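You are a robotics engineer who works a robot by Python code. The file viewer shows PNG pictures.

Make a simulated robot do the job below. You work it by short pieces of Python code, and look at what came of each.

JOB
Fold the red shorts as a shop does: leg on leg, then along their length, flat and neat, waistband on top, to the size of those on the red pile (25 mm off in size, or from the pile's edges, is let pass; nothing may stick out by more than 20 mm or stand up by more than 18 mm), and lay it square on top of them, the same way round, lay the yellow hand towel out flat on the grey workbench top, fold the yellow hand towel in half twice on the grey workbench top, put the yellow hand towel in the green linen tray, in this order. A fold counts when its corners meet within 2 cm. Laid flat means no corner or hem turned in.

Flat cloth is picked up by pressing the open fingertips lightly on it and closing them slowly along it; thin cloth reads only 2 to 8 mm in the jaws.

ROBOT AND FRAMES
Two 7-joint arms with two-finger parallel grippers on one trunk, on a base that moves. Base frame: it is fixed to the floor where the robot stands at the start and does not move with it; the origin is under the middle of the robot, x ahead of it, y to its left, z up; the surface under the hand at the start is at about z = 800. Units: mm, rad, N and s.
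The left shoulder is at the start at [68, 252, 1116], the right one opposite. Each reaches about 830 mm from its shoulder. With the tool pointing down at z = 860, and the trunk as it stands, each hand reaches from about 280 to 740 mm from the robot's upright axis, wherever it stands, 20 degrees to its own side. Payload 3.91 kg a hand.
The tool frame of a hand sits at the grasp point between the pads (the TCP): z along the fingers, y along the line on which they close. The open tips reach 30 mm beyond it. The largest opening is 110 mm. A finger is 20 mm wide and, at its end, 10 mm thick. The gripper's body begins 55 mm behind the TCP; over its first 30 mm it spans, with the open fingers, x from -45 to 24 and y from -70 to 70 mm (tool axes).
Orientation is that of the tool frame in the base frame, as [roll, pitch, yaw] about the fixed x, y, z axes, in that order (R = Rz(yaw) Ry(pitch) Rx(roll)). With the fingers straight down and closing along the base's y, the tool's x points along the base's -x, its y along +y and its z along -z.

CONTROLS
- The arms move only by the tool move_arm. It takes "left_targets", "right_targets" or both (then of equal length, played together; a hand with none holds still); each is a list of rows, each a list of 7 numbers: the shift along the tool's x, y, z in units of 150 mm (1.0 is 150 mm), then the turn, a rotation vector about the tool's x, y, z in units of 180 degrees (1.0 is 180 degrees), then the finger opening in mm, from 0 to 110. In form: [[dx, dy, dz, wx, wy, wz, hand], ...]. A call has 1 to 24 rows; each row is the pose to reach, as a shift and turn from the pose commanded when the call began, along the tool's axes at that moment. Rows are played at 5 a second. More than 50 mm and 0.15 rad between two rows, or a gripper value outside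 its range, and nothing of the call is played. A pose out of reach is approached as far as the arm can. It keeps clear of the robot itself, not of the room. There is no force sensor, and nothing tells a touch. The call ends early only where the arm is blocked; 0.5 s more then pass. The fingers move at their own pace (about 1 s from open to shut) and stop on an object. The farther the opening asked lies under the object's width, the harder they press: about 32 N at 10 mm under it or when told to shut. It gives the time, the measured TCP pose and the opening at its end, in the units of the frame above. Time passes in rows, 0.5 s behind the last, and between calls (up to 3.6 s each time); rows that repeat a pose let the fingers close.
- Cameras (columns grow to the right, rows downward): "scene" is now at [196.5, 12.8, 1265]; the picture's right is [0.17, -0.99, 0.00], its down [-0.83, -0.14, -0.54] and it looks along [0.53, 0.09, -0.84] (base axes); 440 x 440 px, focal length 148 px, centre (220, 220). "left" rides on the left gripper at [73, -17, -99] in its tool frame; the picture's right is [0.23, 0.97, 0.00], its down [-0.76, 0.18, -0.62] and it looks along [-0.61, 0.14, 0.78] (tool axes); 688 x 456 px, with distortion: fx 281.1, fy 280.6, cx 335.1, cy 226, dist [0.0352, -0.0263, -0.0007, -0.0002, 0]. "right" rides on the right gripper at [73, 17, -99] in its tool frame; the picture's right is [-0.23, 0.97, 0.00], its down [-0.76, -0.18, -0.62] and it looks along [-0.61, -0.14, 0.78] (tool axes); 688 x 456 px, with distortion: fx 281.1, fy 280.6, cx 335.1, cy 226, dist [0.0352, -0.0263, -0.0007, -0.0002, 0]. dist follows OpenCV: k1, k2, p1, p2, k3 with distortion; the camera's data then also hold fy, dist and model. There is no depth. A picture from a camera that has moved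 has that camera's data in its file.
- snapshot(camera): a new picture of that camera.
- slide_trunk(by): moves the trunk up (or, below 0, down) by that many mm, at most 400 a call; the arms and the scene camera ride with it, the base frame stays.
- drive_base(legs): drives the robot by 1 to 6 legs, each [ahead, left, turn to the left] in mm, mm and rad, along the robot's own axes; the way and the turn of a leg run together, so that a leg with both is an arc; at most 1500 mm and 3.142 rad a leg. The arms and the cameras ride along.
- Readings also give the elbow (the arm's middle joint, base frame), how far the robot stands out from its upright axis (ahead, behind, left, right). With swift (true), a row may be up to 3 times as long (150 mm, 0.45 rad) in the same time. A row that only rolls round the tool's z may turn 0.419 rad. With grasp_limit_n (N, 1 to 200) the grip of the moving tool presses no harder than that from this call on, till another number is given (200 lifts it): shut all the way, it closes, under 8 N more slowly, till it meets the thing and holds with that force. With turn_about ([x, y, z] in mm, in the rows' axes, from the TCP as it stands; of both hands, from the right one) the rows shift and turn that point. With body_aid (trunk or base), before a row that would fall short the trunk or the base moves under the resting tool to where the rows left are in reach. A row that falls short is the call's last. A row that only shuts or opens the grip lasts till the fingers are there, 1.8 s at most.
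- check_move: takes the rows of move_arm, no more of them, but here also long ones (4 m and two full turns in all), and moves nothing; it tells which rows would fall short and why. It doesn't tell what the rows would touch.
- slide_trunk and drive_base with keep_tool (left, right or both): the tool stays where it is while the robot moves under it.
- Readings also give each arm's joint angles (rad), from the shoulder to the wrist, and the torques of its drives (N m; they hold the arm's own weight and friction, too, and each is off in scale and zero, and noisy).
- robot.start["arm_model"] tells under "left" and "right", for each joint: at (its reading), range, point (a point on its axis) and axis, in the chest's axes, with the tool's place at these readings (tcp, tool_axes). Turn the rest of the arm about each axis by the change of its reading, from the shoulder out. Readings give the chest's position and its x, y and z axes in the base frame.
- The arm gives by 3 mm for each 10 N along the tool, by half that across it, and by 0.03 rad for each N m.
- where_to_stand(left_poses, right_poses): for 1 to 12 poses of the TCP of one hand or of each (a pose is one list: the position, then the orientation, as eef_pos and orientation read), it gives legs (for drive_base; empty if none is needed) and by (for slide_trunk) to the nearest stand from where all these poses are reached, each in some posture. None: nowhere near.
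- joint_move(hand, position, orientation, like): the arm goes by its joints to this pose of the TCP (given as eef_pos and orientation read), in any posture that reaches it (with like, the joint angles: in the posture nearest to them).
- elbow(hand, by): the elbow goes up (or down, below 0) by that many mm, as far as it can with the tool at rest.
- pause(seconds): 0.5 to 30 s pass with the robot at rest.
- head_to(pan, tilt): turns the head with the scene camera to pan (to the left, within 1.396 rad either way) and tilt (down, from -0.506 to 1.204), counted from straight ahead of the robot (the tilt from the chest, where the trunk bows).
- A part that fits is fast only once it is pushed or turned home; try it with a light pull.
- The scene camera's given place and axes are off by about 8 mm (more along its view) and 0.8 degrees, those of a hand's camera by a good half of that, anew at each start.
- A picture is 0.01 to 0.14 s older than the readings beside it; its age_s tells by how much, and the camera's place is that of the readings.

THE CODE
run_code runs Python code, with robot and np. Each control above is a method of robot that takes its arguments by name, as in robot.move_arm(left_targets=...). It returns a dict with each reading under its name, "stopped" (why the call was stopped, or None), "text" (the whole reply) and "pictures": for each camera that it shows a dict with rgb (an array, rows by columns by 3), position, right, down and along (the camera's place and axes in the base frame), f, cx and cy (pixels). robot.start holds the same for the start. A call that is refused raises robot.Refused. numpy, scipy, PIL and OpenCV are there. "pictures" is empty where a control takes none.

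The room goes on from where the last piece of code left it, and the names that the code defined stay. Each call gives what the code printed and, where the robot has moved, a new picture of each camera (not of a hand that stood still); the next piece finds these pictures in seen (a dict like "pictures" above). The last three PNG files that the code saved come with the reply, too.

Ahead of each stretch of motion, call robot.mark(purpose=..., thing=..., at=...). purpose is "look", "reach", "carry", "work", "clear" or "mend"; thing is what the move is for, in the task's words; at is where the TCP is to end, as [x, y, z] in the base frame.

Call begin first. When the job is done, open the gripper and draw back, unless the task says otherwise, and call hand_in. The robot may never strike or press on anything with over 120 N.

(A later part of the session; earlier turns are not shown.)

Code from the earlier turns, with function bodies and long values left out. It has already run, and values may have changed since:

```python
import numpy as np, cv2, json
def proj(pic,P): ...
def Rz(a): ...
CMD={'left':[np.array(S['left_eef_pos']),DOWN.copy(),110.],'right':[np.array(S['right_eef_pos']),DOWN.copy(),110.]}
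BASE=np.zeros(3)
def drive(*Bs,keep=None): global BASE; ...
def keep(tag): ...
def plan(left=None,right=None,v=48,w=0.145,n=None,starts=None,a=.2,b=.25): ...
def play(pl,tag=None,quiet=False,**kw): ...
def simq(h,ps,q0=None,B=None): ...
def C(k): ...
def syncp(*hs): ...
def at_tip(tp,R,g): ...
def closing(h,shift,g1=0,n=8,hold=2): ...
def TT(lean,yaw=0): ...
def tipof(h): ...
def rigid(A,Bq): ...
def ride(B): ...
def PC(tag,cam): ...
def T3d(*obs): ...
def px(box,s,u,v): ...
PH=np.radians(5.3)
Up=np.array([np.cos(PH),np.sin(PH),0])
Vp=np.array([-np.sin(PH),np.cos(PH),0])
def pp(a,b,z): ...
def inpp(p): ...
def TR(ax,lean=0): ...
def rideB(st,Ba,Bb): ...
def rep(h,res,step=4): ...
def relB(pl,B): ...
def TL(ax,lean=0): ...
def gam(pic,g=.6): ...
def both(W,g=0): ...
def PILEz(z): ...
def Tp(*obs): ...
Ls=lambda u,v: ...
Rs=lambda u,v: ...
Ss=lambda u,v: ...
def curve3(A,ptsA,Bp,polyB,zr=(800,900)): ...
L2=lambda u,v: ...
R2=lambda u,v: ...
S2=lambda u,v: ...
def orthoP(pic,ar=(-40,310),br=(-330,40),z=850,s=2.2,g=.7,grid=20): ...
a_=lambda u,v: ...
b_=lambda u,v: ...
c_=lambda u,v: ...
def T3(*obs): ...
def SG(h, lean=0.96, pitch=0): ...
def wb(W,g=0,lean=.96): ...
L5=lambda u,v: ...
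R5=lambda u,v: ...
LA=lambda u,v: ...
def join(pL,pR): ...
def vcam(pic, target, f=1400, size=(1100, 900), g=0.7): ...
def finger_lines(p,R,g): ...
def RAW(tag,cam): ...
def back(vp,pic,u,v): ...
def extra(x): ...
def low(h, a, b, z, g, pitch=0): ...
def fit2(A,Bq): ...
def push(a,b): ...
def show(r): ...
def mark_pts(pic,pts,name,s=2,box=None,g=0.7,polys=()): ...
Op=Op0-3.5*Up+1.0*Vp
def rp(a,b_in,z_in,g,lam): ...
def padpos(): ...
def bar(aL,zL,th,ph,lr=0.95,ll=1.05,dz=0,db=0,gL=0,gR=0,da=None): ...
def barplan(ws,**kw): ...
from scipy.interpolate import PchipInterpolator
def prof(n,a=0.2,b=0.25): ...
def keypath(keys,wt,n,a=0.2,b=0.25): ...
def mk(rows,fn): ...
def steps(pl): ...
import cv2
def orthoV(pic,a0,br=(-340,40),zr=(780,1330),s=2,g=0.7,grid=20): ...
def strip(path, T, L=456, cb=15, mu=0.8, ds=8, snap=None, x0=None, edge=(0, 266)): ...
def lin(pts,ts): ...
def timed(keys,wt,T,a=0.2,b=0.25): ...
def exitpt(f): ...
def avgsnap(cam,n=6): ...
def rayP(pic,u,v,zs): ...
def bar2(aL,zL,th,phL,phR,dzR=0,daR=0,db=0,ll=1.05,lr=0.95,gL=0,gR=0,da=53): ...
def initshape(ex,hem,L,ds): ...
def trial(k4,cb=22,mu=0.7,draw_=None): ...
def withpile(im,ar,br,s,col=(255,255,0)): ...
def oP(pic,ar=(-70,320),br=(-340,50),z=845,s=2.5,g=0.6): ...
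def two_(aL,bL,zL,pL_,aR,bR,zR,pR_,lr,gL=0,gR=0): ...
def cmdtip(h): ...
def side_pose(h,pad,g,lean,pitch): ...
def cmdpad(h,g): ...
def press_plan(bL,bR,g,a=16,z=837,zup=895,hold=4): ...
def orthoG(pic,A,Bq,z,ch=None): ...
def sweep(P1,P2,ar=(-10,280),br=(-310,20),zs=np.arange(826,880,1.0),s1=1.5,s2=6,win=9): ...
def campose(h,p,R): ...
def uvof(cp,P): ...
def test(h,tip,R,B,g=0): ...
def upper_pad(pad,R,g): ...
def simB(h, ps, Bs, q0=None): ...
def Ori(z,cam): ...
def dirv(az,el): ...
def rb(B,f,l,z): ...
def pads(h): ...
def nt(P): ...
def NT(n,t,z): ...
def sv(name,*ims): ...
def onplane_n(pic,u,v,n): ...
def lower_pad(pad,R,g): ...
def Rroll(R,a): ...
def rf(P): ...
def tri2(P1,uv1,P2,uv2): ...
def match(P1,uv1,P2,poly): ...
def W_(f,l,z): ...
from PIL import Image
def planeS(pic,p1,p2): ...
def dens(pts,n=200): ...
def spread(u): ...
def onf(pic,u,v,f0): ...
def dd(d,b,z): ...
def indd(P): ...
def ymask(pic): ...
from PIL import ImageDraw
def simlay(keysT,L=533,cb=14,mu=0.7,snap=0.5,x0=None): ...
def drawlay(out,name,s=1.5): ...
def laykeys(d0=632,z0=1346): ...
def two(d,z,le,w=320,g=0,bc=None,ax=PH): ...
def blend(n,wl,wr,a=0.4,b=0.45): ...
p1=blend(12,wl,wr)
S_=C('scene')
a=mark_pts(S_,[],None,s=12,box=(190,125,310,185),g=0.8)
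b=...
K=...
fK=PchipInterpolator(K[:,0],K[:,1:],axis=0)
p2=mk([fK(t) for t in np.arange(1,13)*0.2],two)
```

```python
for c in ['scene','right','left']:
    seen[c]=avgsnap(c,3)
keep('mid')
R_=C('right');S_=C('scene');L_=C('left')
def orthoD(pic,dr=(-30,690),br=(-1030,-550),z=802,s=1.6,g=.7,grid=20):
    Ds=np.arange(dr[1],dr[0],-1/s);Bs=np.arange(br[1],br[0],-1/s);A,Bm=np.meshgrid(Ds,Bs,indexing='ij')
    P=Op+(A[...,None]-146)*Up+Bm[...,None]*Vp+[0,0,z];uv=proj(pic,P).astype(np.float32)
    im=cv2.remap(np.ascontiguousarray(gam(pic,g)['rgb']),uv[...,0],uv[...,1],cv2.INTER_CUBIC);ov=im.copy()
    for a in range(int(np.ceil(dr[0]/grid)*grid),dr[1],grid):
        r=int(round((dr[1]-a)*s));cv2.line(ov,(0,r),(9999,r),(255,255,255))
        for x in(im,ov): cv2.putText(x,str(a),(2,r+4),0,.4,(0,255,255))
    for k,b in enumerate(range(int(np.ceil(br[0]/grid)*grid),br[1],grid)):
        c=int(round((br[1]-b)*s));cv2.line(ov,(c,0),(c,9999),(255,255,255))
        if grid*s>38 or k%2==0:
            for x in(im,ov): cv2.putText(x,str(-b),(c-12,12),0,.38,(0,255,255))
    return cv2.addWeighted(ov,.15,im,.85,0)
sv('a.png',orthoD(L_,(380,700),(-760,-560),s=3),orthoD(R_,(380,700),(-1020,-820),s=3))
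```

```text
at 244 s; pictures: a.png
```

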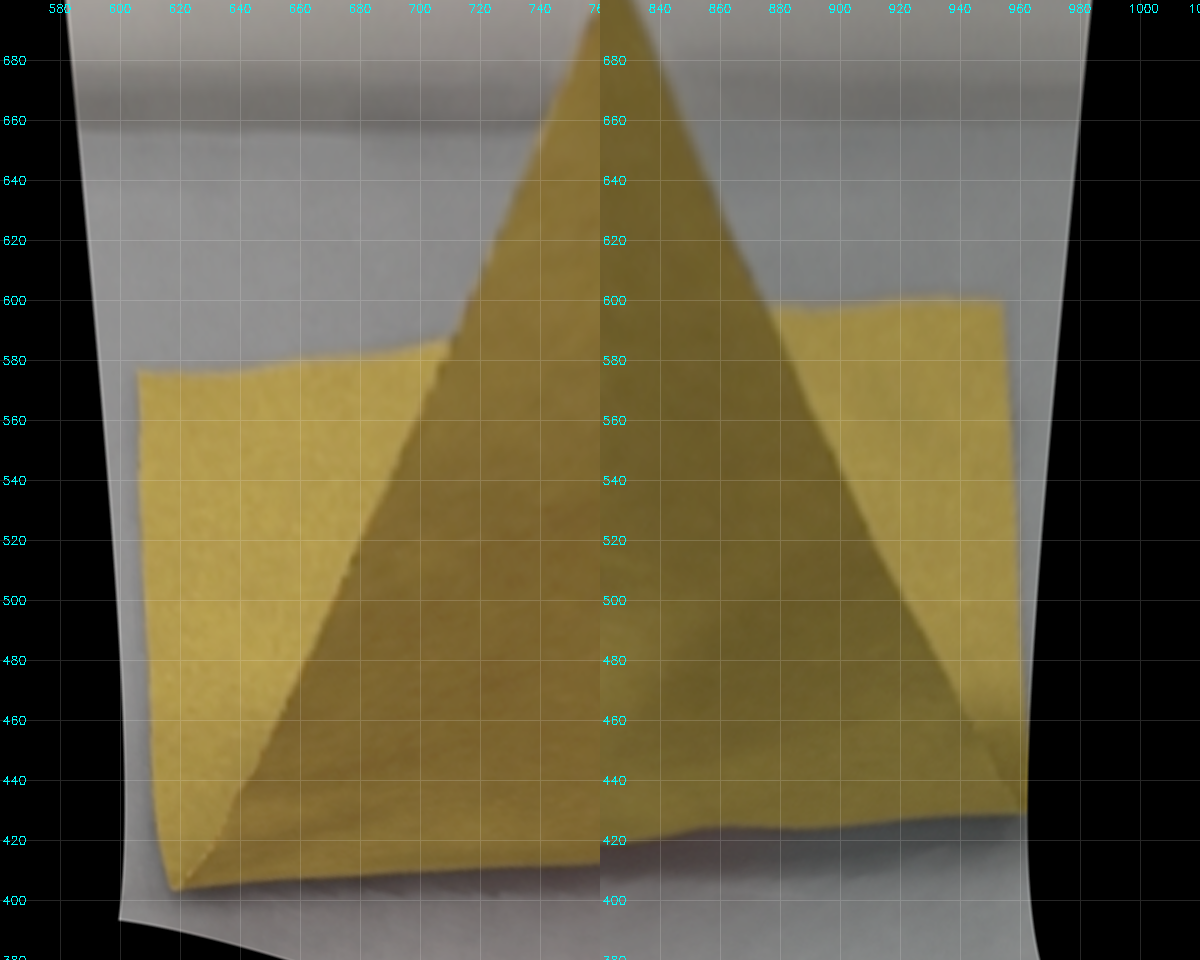

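```python
P=dd(-430,-815,0);B2=np.array([P[0],P[1],0.125])
def two2(d,z,le,u):
    th=0.06*u; bc=-790-17*u; c=dd(d,bc,z); v=Rz(th)@Vp; w=320
    return at_tip(c+v*w/2,TL(PH+th,le),0),at_tip(c-v*w/2,TR(PH+th,le),0)
rows3=keypath([(356,1155,1.16,0),(290,1080,1.16,0.2),(200,977,1.16,0.5),(128,893,1.17,0.75),(80,840,1.2,0.93),(57,813,1.25,1)],(1,1,0,0),18,0.15,0.35)
p3=mk(rows3,two2)
for h in('left','right'):
    q=rep(h,simB(h,[tuple(CMD[h])]*6,np.linspace(BASE,B2,6)))
    q=rep(h,simB(h,p3[h],B2,q))
robot.mark(purpose='work',thing='yellow hand towel',at=[float(x) for x in CMD['left'][0]])
r=drive(B2,keep='both')
print(BASE,indd(tipof('left')),indd(tipof('right')))
```

```text
left maxerr 0.0 minmargin [0.69 0.86 1.17 0.18 2.07 0.34 2.4 ] maxstep 0.26 end [ 2.2   0.46 -1.4   1.32  0.73 -1.06 -0.6 ]
left maxerr 0.0 minmargin [0.78 0.88 0.71 0.23 2.15 0.35 2.43] maxstep 0.12 end [ 1.48  0.7  -1.86  2.26 -0.44 -1.66  0.22]
right maxerr 0.0 minmargin [0.65 0.86 1.12 0.17 2.06 0.31 2.51] maxstep 0.25 end [ 2.23  0.46 -1.44  1.36  0.7  -1.13 -0.5 ]
right maxerr 0.0 minmargin [0.75 0.88 0.68 0.23 2.18 0.47 2.53] maxstep 0.11 end [ 1.52  0.79 -1.89  2.27 -0.45 -1.54  0.24]
t 249.7 stopped None
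left pos [ 622.  -117.6 1165.5] err [ 4.7  6.2 -1.5] gap 2.2 q [2.16, 0.46, -1.37, 1.32, 0.7, -1.05, -0.61]
right pos [ 652.5 -439.4 1168.2] err [5.6 3.  1.2] gap 1.9 q [2.2, 0.46, -1.41, 1.36, 0.69, -1.14, -0.51]
[-115.9  -378.86    0.13] [ 361.3 -624.1 1153.6] [ 361.8 -947.5 1156. ]
at 250 s; pictures: scene, right, left
```

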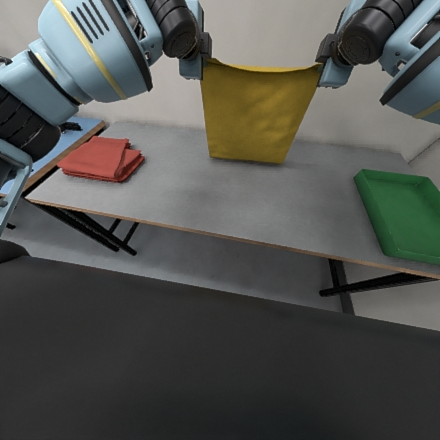

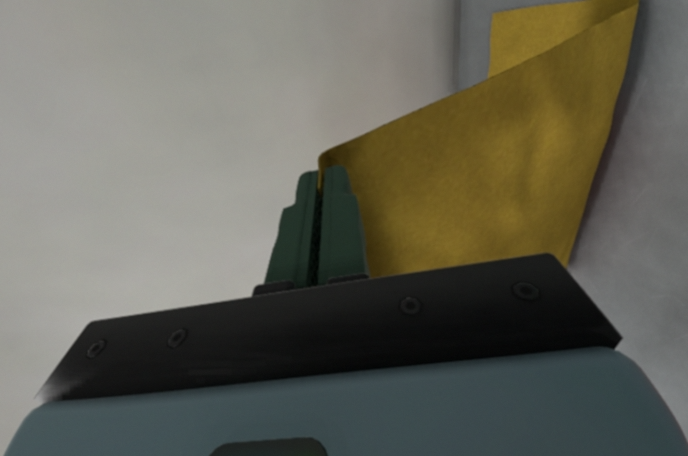

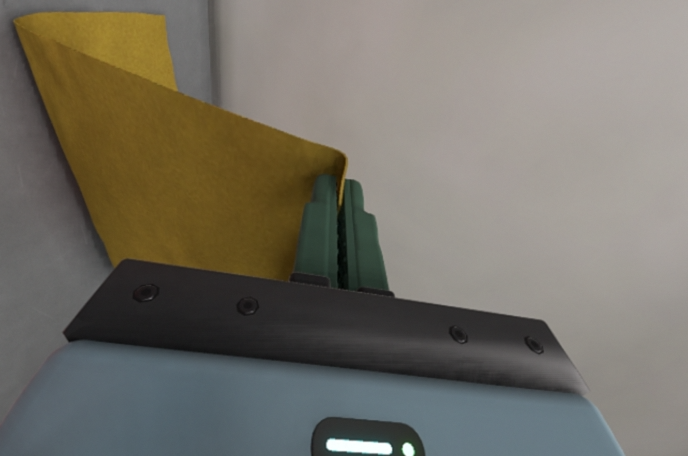

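```python
syncp()
for c in ['scene','right','left']:
    seen[c]=avgsnap(c,4)
keep('mid2')
R_=C('right');S_=C('scene');L_=C('left')
Image.fromarray(orthoD(S_,(-60,700),(-1700,-500),z=800,s=1.3,grid=50)).save('a.png')
sv('b.png',orthoD(L_,(380,700),(-760,-560),s=2.5),orthoD(R_,(380,700),(-1020,-820),s=2.5))
```

```text
at 250 s; pictures: a.png, b.png
```

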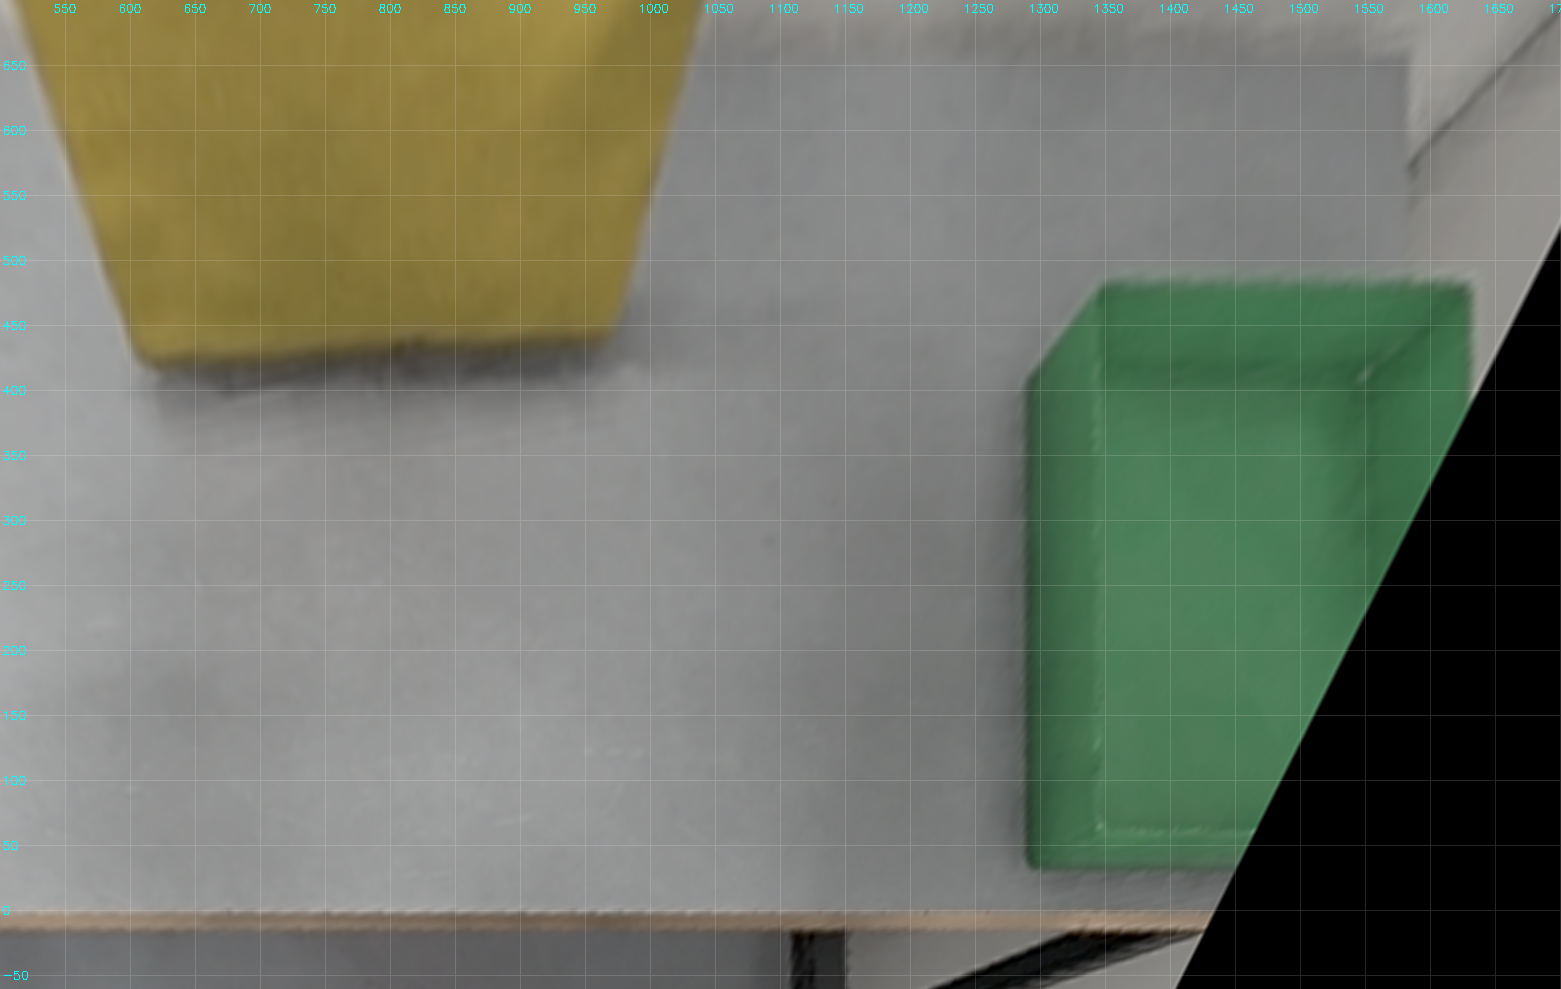

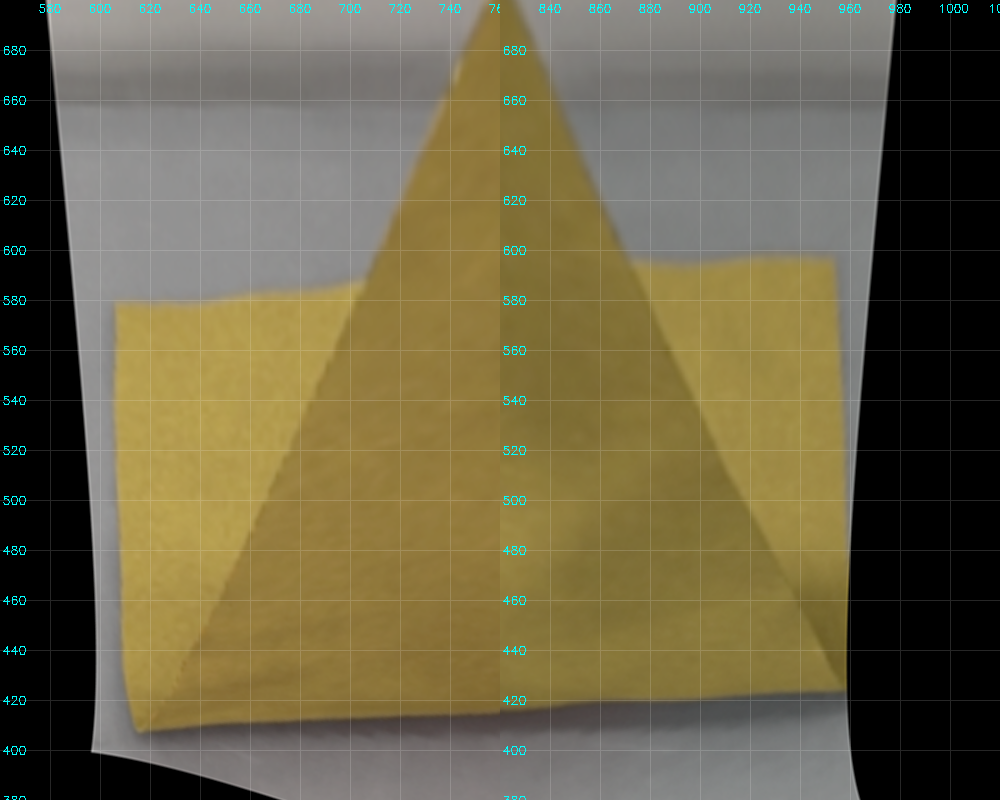

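```python
def two2(d,z,le,u,g=0):
    th=0.052*u; bc=-786-19*u; c=dd(d,bc,z); v=Rz(th)@Vp; w=323
    return at_tip(c+v*w/2,TL(PH+th,le),g),at_tip(c-v*w/2,TR(PH+th,le),g)
rows3=keypath([(361,1155,1.16,0),(292,1080,1.16,0.2),(200,977,1.16,0.5),(128,893,1.17,0.75),(80,841,1.2,0.93),(57,815,1.25,1)],(1,1,0,0),17,0.15,0.4)
p3=mk(rows3,two2);steps(p3)
robot.mark(purpose='work',thing='yellow hand towel',at=[float(x) for x in p3['left'][-1][0]])
r=play(p3)
print(indd(tipof('left')),indd(tipof('right')))
```

```text
left rows 17 max step 34.1 mm 0.023 rad
right rows 17 max step 33.3 mm 0.023 rad
t 254.2 stopped None
left pos [ 313.3 -166.6  820.9] err [ 1.6  0.8 -3.6] gap 2.2 q [1.42, 0.72, -1.82, 2.25, -0.48, -1.62, 0.2]
right pos [ 355.1 -487.   825.8] err [-3.1  0.   1.3] gap 1.9 q [1.46, 0.79, -1.86, 2.28, -0.46, -1.55, 0.22]
[  50.2 -643.   811.5] [  62.2 -965.9  816. ]
at 254 s; pictures: scene, right, left
```

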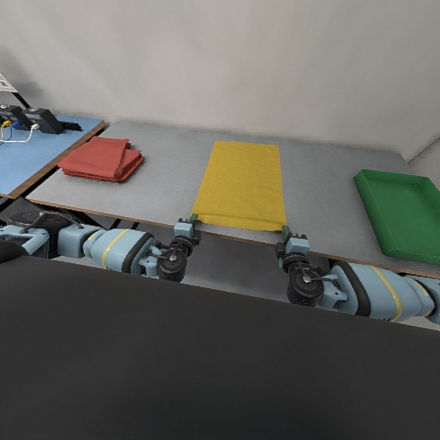

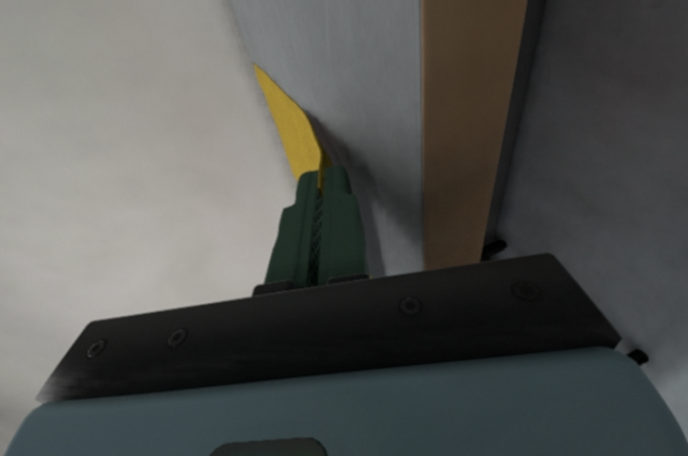

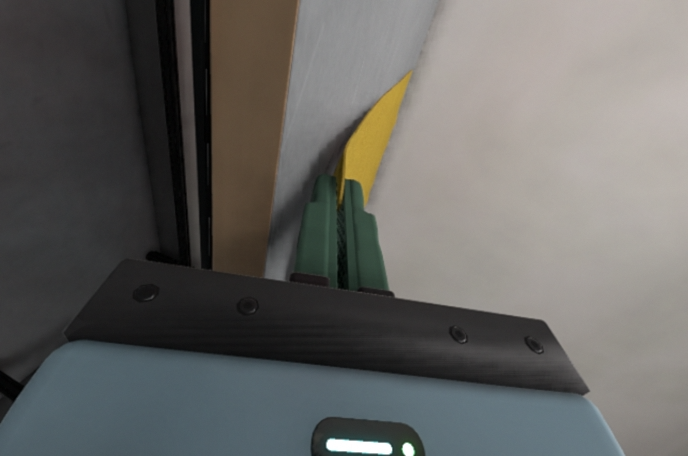

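```python
seen['scene']=avgsnap('scene',6);S_=C('scene')
a=orthoD(S_,(-30,680),(-1030,-560),z=802,s=1.5,grid=50)
b=mark_pts(S_,[],None,s=7,box=(175,130,315,250),g=0.8)
sv('a.png',a,b)
```

```text
at 254 s; pictures: a.png
```

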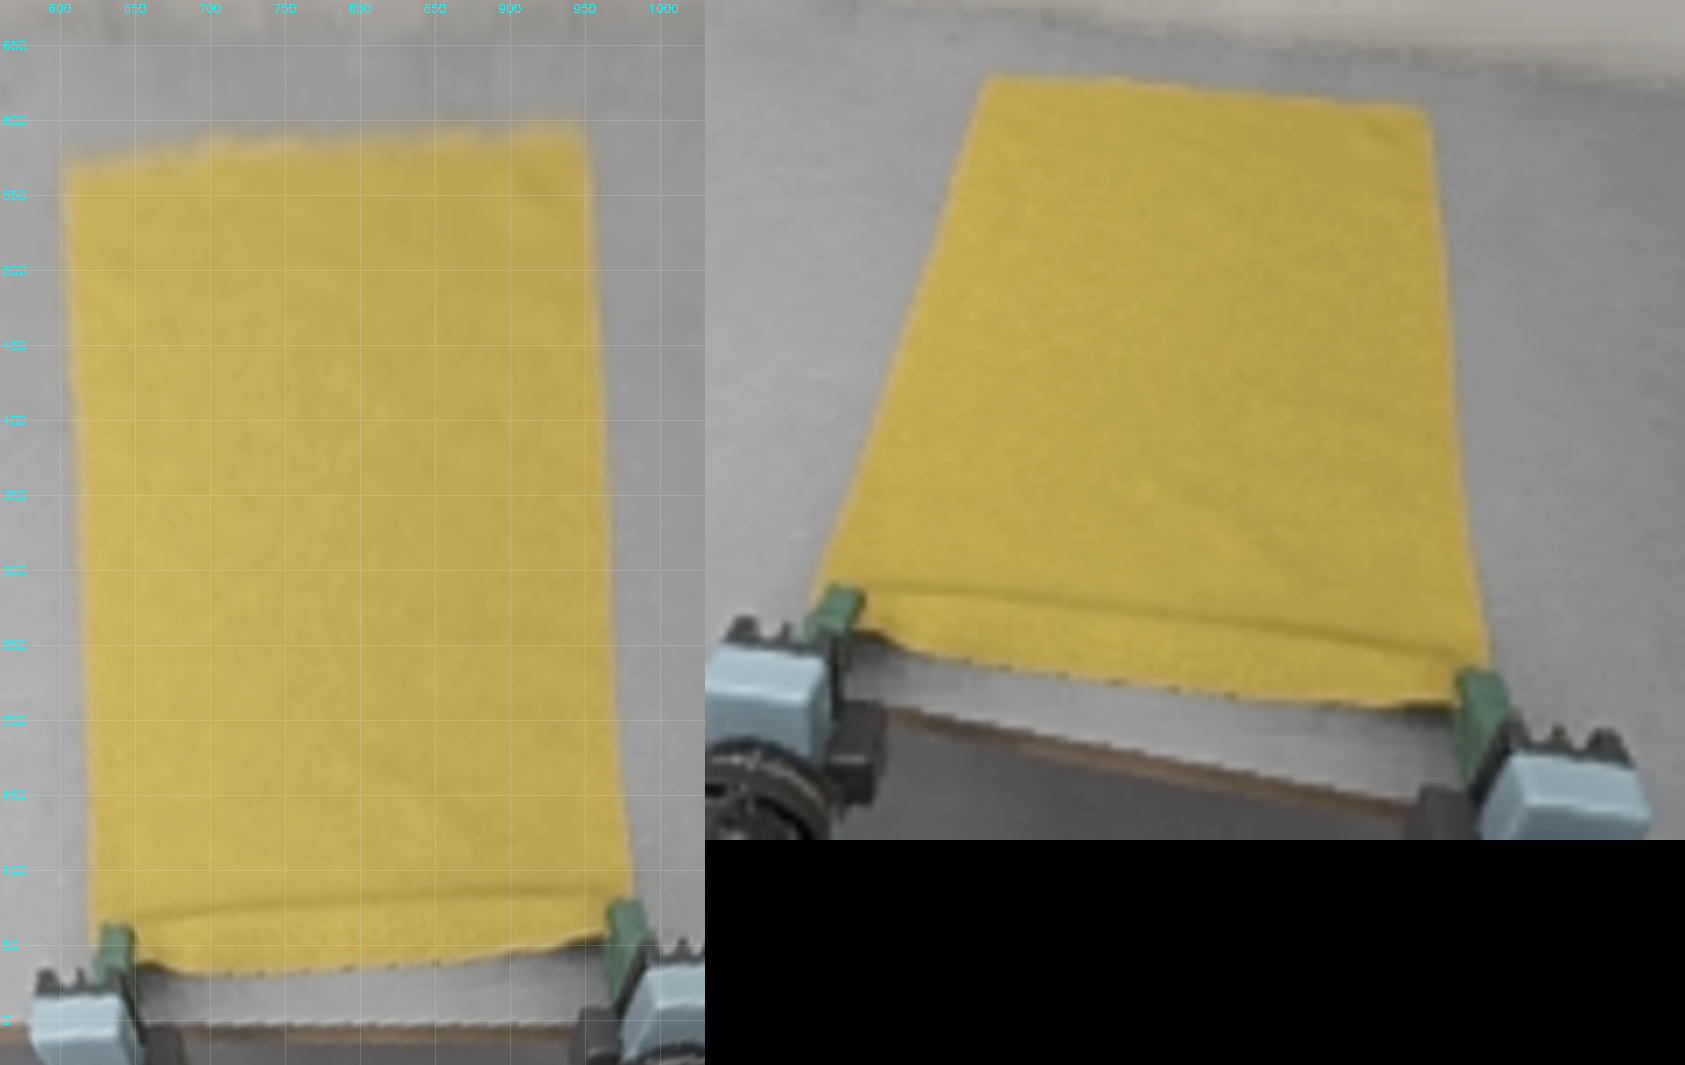

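```python
rows=[(56,820,1.25,1,7),(53,824,1.25,1,14),(46,826,1.25,1,19),(33,827,1.25,1,20),(17,828,1.25,1,20),(3,832,1.22,1,20),(-5,840,1.17,1,20),(-8,848,1.12,1,20)]
p4=mk(rows,two2);steps(p4)
for h in p4: rep(h,simq(h,p4[h]))
robot.mark(purpose='clear',thing='yellow hand towel',at=[float(x) for x in p4['left'][-1][0]])
r=play(p4)
seen['scene']=avgsnap('scene',6);S_=C('scene')
a=orthoD(S_,(-30,680),(-1030,-560),z=802,s=1.5,grid=50)
b=mark_pts(S_,[],None,s=7,box=(175,130,315,250),g=0.8)
sv('a.png',a,b)
```

```text
left rows 8 max step 16.0 mm 0.050 rad
right rows 8 max step 16.0 mm 0.050 rad
left maxerr 7.2 minmargin [1.54 1.13 0.71 0.02 2.32 0.2  2.82] maxstep 0.39 end [ 1.05  0.74 -1.45  2.49 -0.5  -1.71 -0.16]
right maxerr 10.4 minmargin [1.5  1.17 0.67 0.02 2.32 0.28 2.71] maxstep 0.67 end [ 0.83  0.76 -1.21  2.49 -0.52 -1.55 -0.29]
t 256.3 stopped None
left pos [ 250.2 -172.6  857.8] err [ 1.7  0.6 -3.3] gap 19.2 q [1.4, 0.74, -1.79, 2.51, -0.37, -1.82, 0.09]
right pos [ 294.7 -492.4  855.7] err [-0.3  0.4 -5.4] gap 20.0 q [1.44, 0.8, -1.88, 2.51, -0.44, -1.74, 0.15]
at 256 s; pictures: scene, right, left, a.png
```

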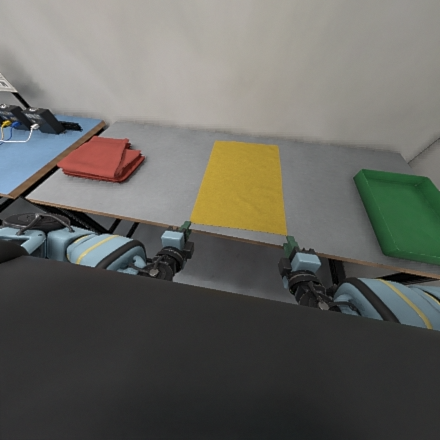

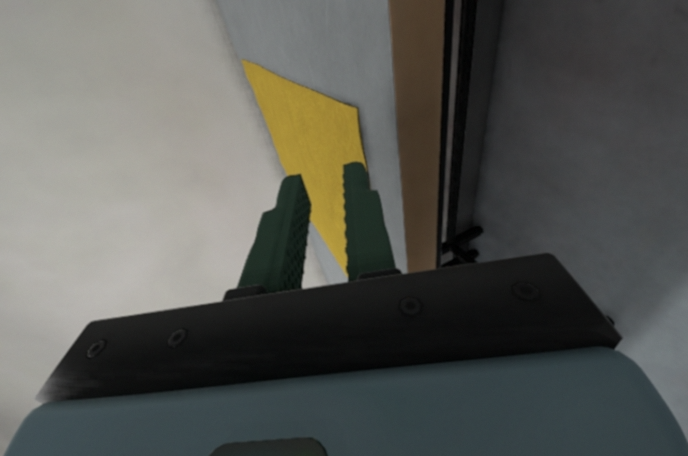

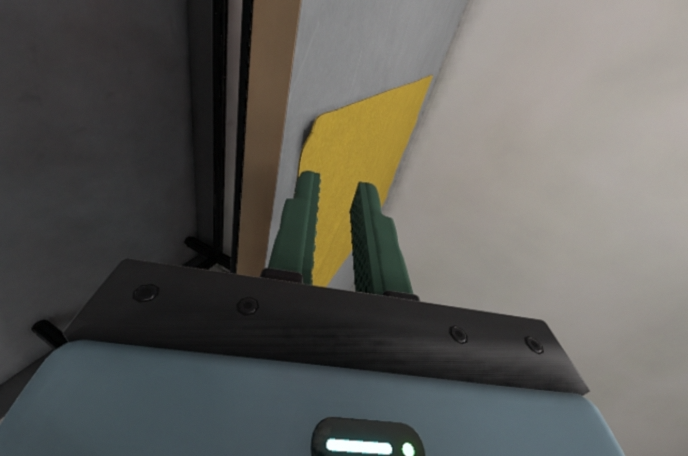

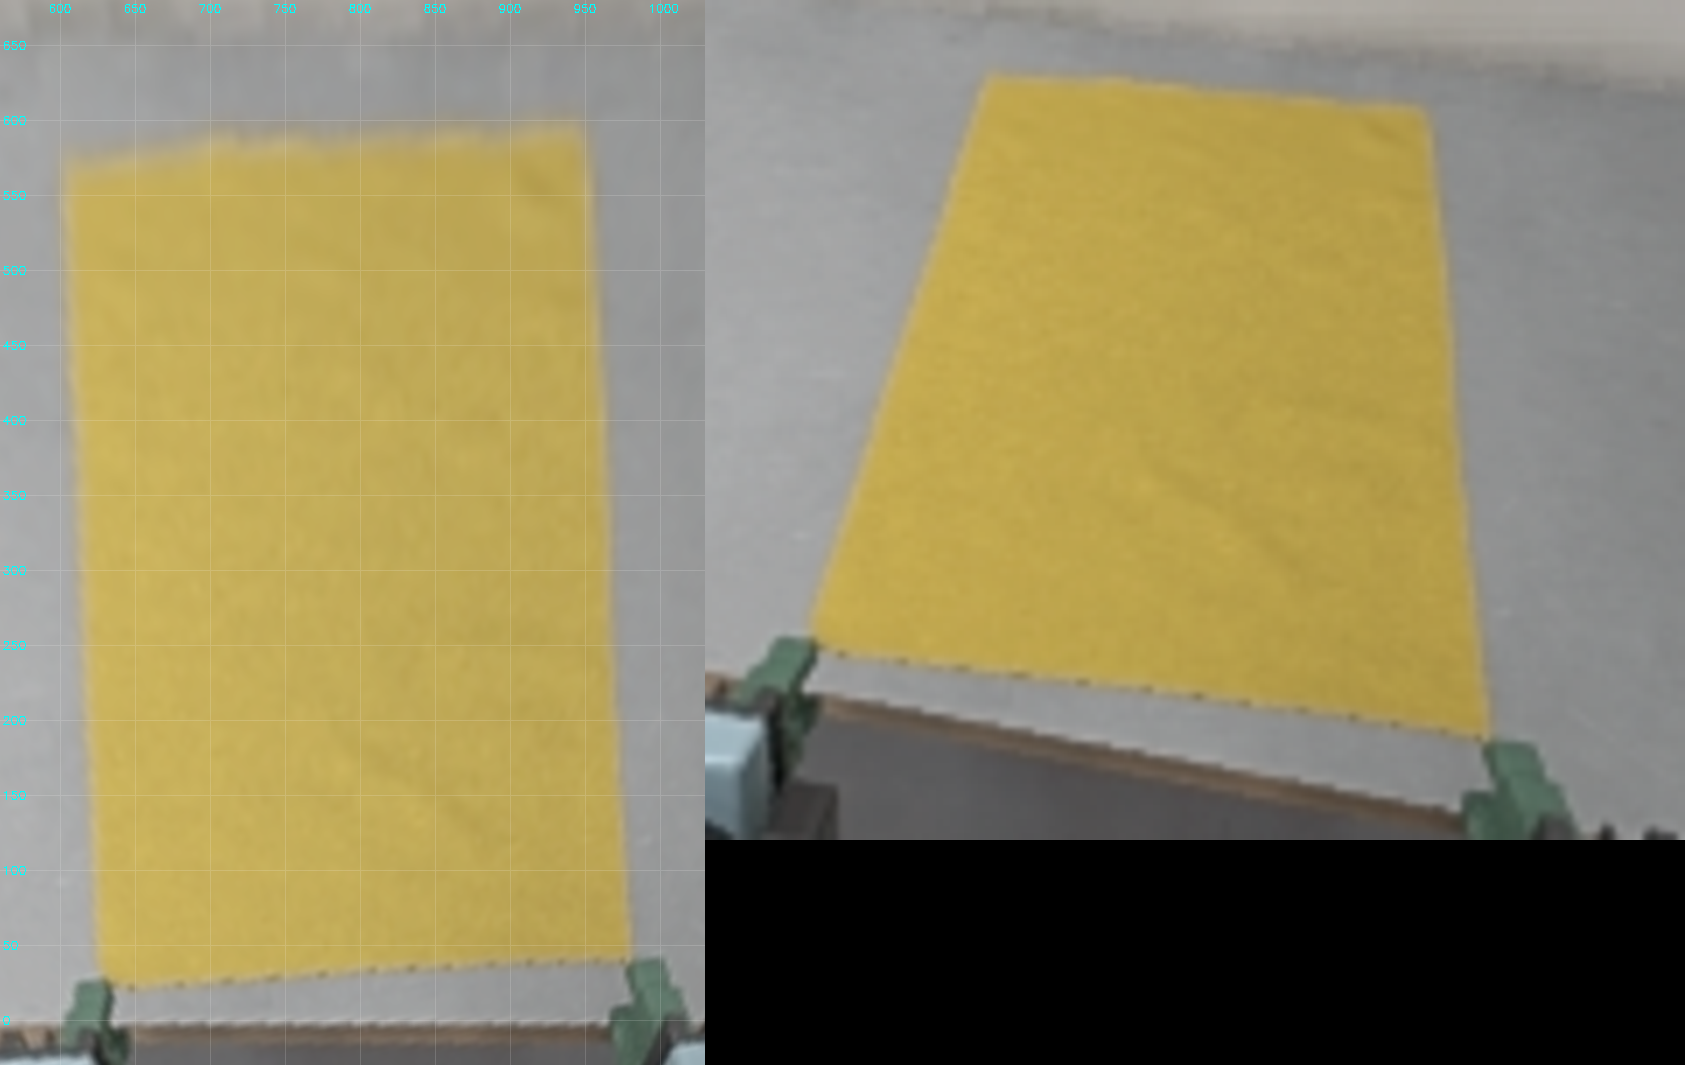

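```python
for c in ['right','left']:
    seen[c]=avgsnap(c,4)
keep('flat')
R_=C('right');L_=C('left')
bl=(270,60,450,240);br_=(230,40,410,220)
sv('a.png',mark_pts(L_,[dd(21,-629,802)],None,s=4.5,box=bl,g=0.8),mark_pts(R_,[dd(41,-981,802)],None,s=4.5,box=br_,g=0.8))
print(indd(L_['position']),indd(R_['position']))
```

```text
[-143.5 -572.5  885.5] [ -121.9 -1042.9   875. ]
at 256 s; pictures: a.png
```

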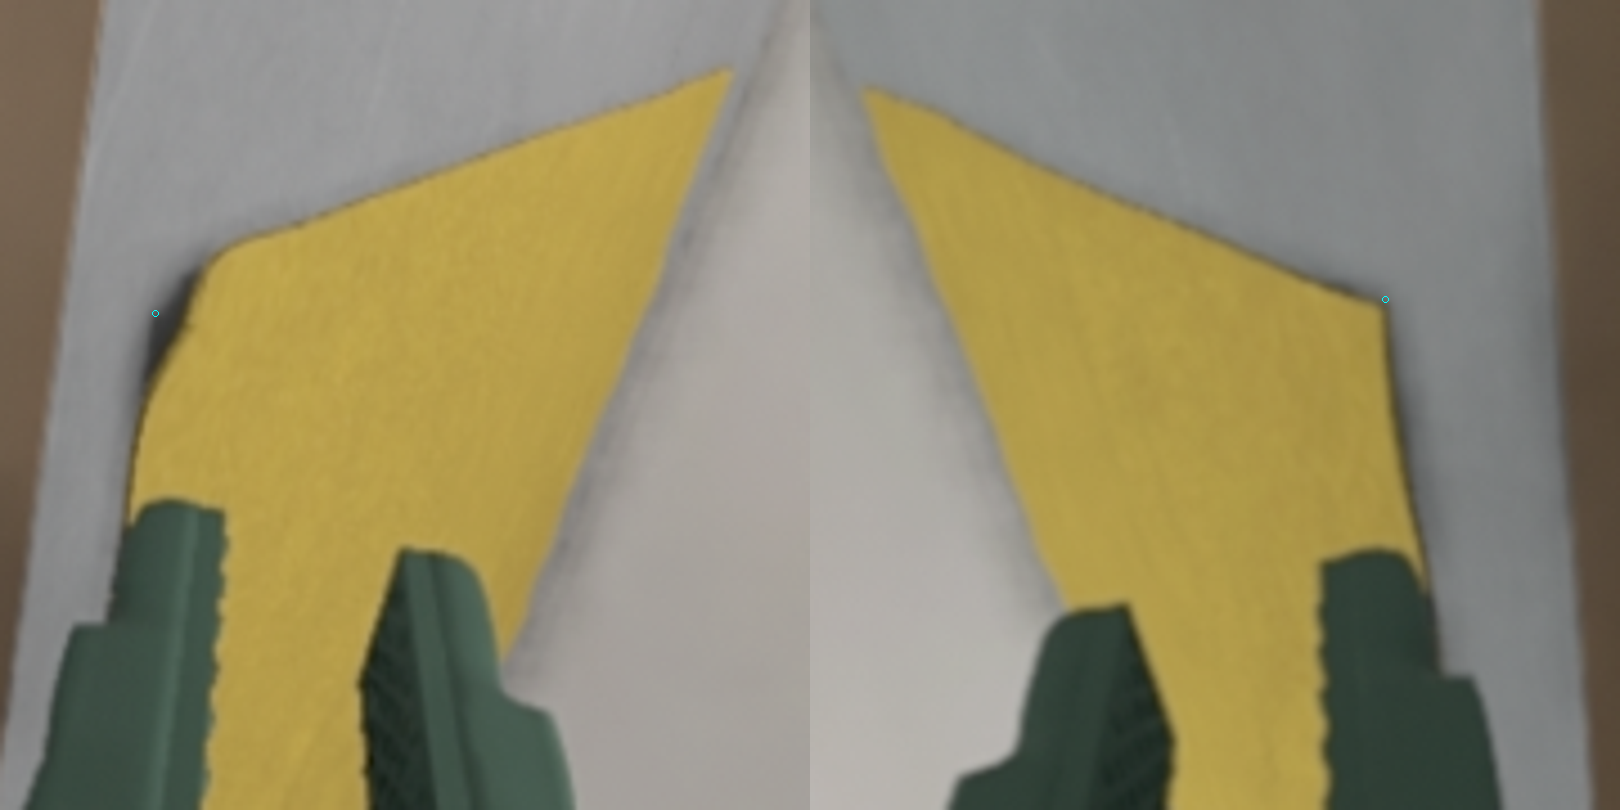

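```python
AX=PH+0.047
Ut=np.array([np.cos(AX),np.sin(AX),0]);Vt=np.array([-np.sin(AX),np.cos(AX),0])
P=dd(-85,-810,0);B3=np.array([P[0],P[1],AX])
wl=at_tip(rb(BASE,570,160,905),TL(BASE[2],0.2),40);wr=at_tip(rb(BASE,570,-160,905),TR(BASE[2],0.2),40)
p5=plan(left=[wl],right=[wr]);steps(p5)
ql={h:rep(h,simq(h,p5[h])) for h in p5}
for h,Tf,b in(('left',TL,-620),('right',TR,-940)):
    d_=578 if h=='left' else 597
    rep(h,simB(h,[at_tip(dd(d_-10,b,z),Tf(AX,-0.05),40) for z in (860,830,800)],B3,ql[h]))
print([ (h,indd(p+30*R[:,2]).tolist()) for h in p5 for p,R,g in p5[h][::2]])
```

```text
left rows 8 max step 29.3 mm 0.141 rad
right rows 8 max step 28.7 mm 0.141 rad
left maxerr 7.7 minmargin [1.47 0.81 1.33 0.02 1.98 0.02 2.29] maxstep 0.32 end [ 1.5   0.4  -0.78  1.7   0.88 -1.99 -0.71]
right maxerr 10.5 minmargin [1.47 0.79 1.45 0.02 1.98 0.02 2.21] maxstep 0.31 end [ 1.5   0.41 -0.78  1.7   0.88 -1.99 -0.71]
left maxerr 0.0 minmargin [1.24 0.52 1.7  0.7  1.99 0.18 1.87] maxstep 0.06 end [ 1.66  0.12 -0.87  0.73  0.85 -1.71 -1.14]
right maxerr 0.0 minmargin [1.23 0.51 1.7  0.65 1.99 0.19 1.85] maxstep 0.06 end [ 1.68  0.11 -0.87  0.69  0.85 -1.69 -1.16]
[('left', [-5.9, -643.1, 851.1]), ('left', [41.6, -640.4, 866.5]), ('left', [88.9, -637.7, 883.9]), ('left', [130.9, -635.2, 901.6]), ('right', [10.6, -965.5, 851.1]), ('right', [56.7, -962.0, 866.5]), ('right', [102.6, -958.4, 883.9]), ('right', [143.3, -955.1, 901.6])]
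at 256 s; pictures: none, as the robot has not moved
```

```python
def x0flat(d,L,ds=10):
    N=int(round(L/ds))+2; ds=L/(N-2)
    X=np.stack([d-(np.arange(N)-1)*ds,np.full(N,832.5)],1); X[1]=(d,833);X[0]=(d,833+ds);return X
kA=[(558,803,-0.05),(545,820,0.05),(510,857,0.3),(465,905,0.6),(410,960,0.88)]
kB=[(410,960,0.88),(350,1005,0.95),(290,1018,1.0),(230,990,1.05),(160,925,1.1),(100,862,1.15),(72,830,1.2),(60,817,1.22)]
rA=keypath(kA,(1,1,0),12);rB=keypath(kB,(1,1,0),18,0.15,0.35)
seq=[kA[0]]*2+list(rA)+[rA[-1]]*4+list(rB)+[rB[-1]]*3
for mu in(0.4,0.8):
    out=simlay([(0.2*i,*s) for i,s in enumerate(seq)],L=527,mu=mu,snap=0.4,x0=x0flat(558,527))
    print(mu,[(round(X[-1,0]),round(X[:,0].max())) for t,X in out])
s=2.2;im=Image.new('RGB',(int(640*s),int(260*s)),'white');d=ImageDraw.Draw(im)
for i,(t,X) in enumerate(out): d.line([((p[0])*s,(1080-p[1])*s) for p in X],fill=(int(255*i/len(out)),0,255-int(255*i/len(out))))
im.save('a.png')
def twoT(d,z,le,g=0,w=320):
    c=dd(31,-805,z)+Ut*(d-31)
    return at_tip(c+Vt*w/2,TL(AX,le),g),at_tip(c-Vt*w/2,TR(AX,le),g)
P=dd(-430,-826,0);B4=np.array([P[0],P[1],AX])
pa=mk(rA,twoT);pb=mk(rB,twoT)
for h in pa:
    q=rep(h,simB(h,pa[h],B3,[1.66,0.12,-0.87,0.73,0.85,-1.71,-1.14]))
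    q=rep(h,simB(h,[pa[h][-1]]*8,np.linspace(B3,B4,8),q))
    q=rep(h,simB(h,pb[h],B4,q))
```

```text
0.4 [(31, 558), (29, 554), (29, 529), (29, 500), (29, 471), (29, 441), (29, 415), (29, 411), (29, 411), (29, 406), (29, 370), (29, 343), (29, 329), (29, 307), (29, 305), (29, 304), (29, 304), (29, 304), (29, 303), (29, 303)]
0.8 [(31, 558), (30, 554), (30, 529), (30, 500), (30, 471), (30, 441), (30, 415), (30, 411), (30, 411), (30, 406), (30, 370), (30, 344), (30, 329), (30, 308), (30, 308), (30, 308), (30, 308), (30, 305), (30, 303), (30, 303)]
left maxerr 0.0 minmargin [1.39 0.61 1.69 0.06 2.01 0.1  1.98] maxstep 0.22 end [ 1.3   0.6  -0.87  2.45  0.34 -1.91 -0.47]
left maxerr 0.0 minmargin [1.21 0.55 1.69 0.06 2.41 0.1  1.98] maxstep 0.38 end [ 1.76  0.15 -0.85  0.83  0.45 -1.04 -1.02]
left maxerr 0.0 minmargin [1.22 0.58 1.43 0.24 2.31 0.52 2.  ] maxstep 0.18 end [ 0.84  0.71 -1.13  2.26 -0.55 -1.34 -0.24]
right maxerr 0.0 minmargin [1.39 0.61 1.69 0.06 2.01 0.1  1.98] maxstep 0.22 end [ 1.3   0.6  -0.87  2.45  0.34 -1.91 -0.47]
right maxerr 0.0 minmargin [1.21 0.55 1.69 0.06 2.41 0.1  1.98] maxstep 0.37 end [ 1.76  0.15 -0.85  0.83  0.45 -1.04 -1.02]
right maxerr 0.0 minmargin [1.22 0.58 1.44 0.24 2.31 0.52 2.  ] maxstep 0.18 end [ 0.84  0.71 -1.13  2.26 -0.55 -1.33 -0.24]
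at 256 s; pictures: a.png
```

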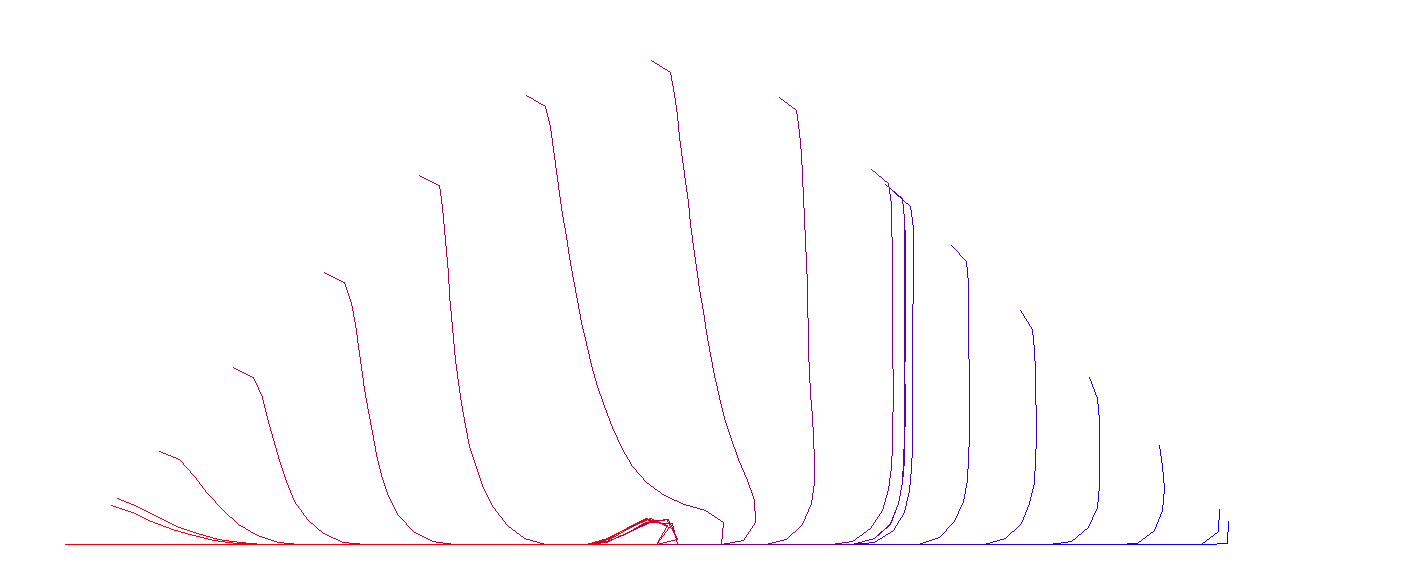

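```python
wl=at_tip(rb(BASE,600,160,895),TL(BASE[2],0.3),40);wr=at_tip(rb(BASE,600,-160,895),TR(BASE[2],0.3),40)
p5=plan(left=[wl],right=[wr]);steps(p5)
robot.mark(purpose='reach',thing='yellow hand towel',at=[float(x) for x in dd(570,-620,830)])
r=play(p5,quiet=True)
if not r['stopped']:
    r=drive(B3)
print(BASE,B3,indd(tipof('left')),indd(tipof('right')))
```

```text
left rows 7 max step 37.3 mm 0.144 rad
right rows 7 max step 36.6 mm 0.144 rad
t 261.1 stopped None
left pos [ 778.  -105.7  922.8] err [-0.7 -1.7 -0.9] gap 39.3 q [1.82, 0.57, -1.3, 1.66, 1.12, -1.58, -0.54]
right pos [ 817.3 -420.1  925.2] err [-5.2  0.9  1.5] gap 40.1 q [1.88, 0.61, -1.39, 1.72, 1.14, -1.5, -0.48]
[ 214.24 -342.32    0.14] [ 222.23 -341.2     0.14] [ 499.  -626.3  894.1] [ 510.2 -942.9  896.9]
at 261 s; pictures: scene, right, left
```

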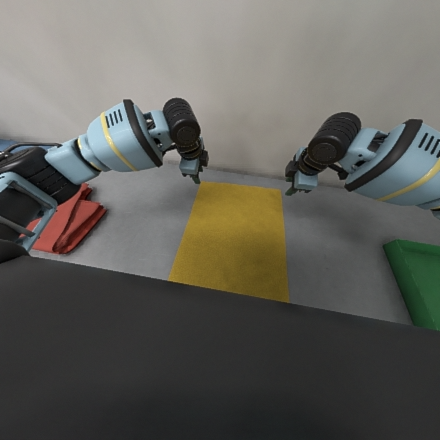

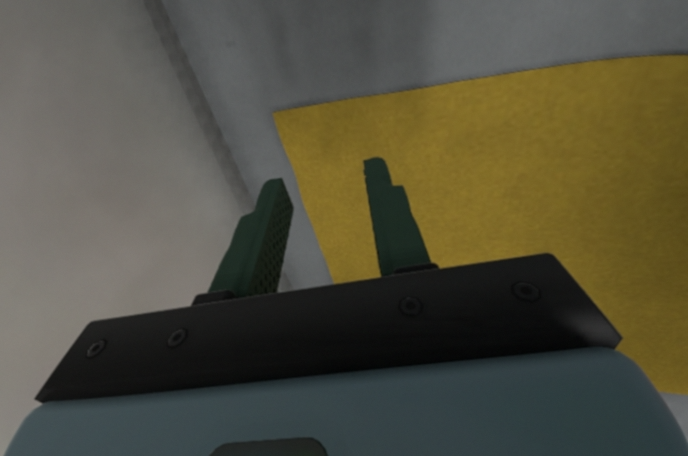

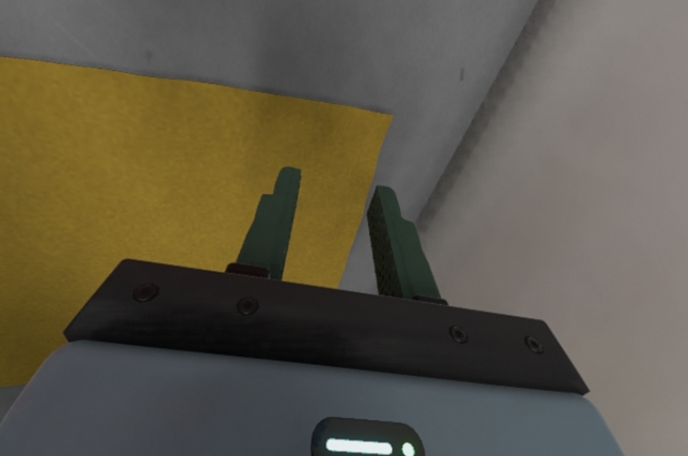

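```python
for c in ['scene','right','left']:
    seen[c]=avgsnap(c,4)
keep('pre1')
R_=C('right');L_=C('left');S_=C('scene')
sv('a.png',orthoD(L_,(480,680),(-740,-560),s=4,grid=10),orthoD(R_,(480,680),(-1000,-820),s=4,grid=10))
Image.fromarray(orthoD(S_,(140,680),(-1030,-560),z=802,s=2,grid=20)).save('b.png')
```

```text
at 261 s; pictures: a.png, b.png
```

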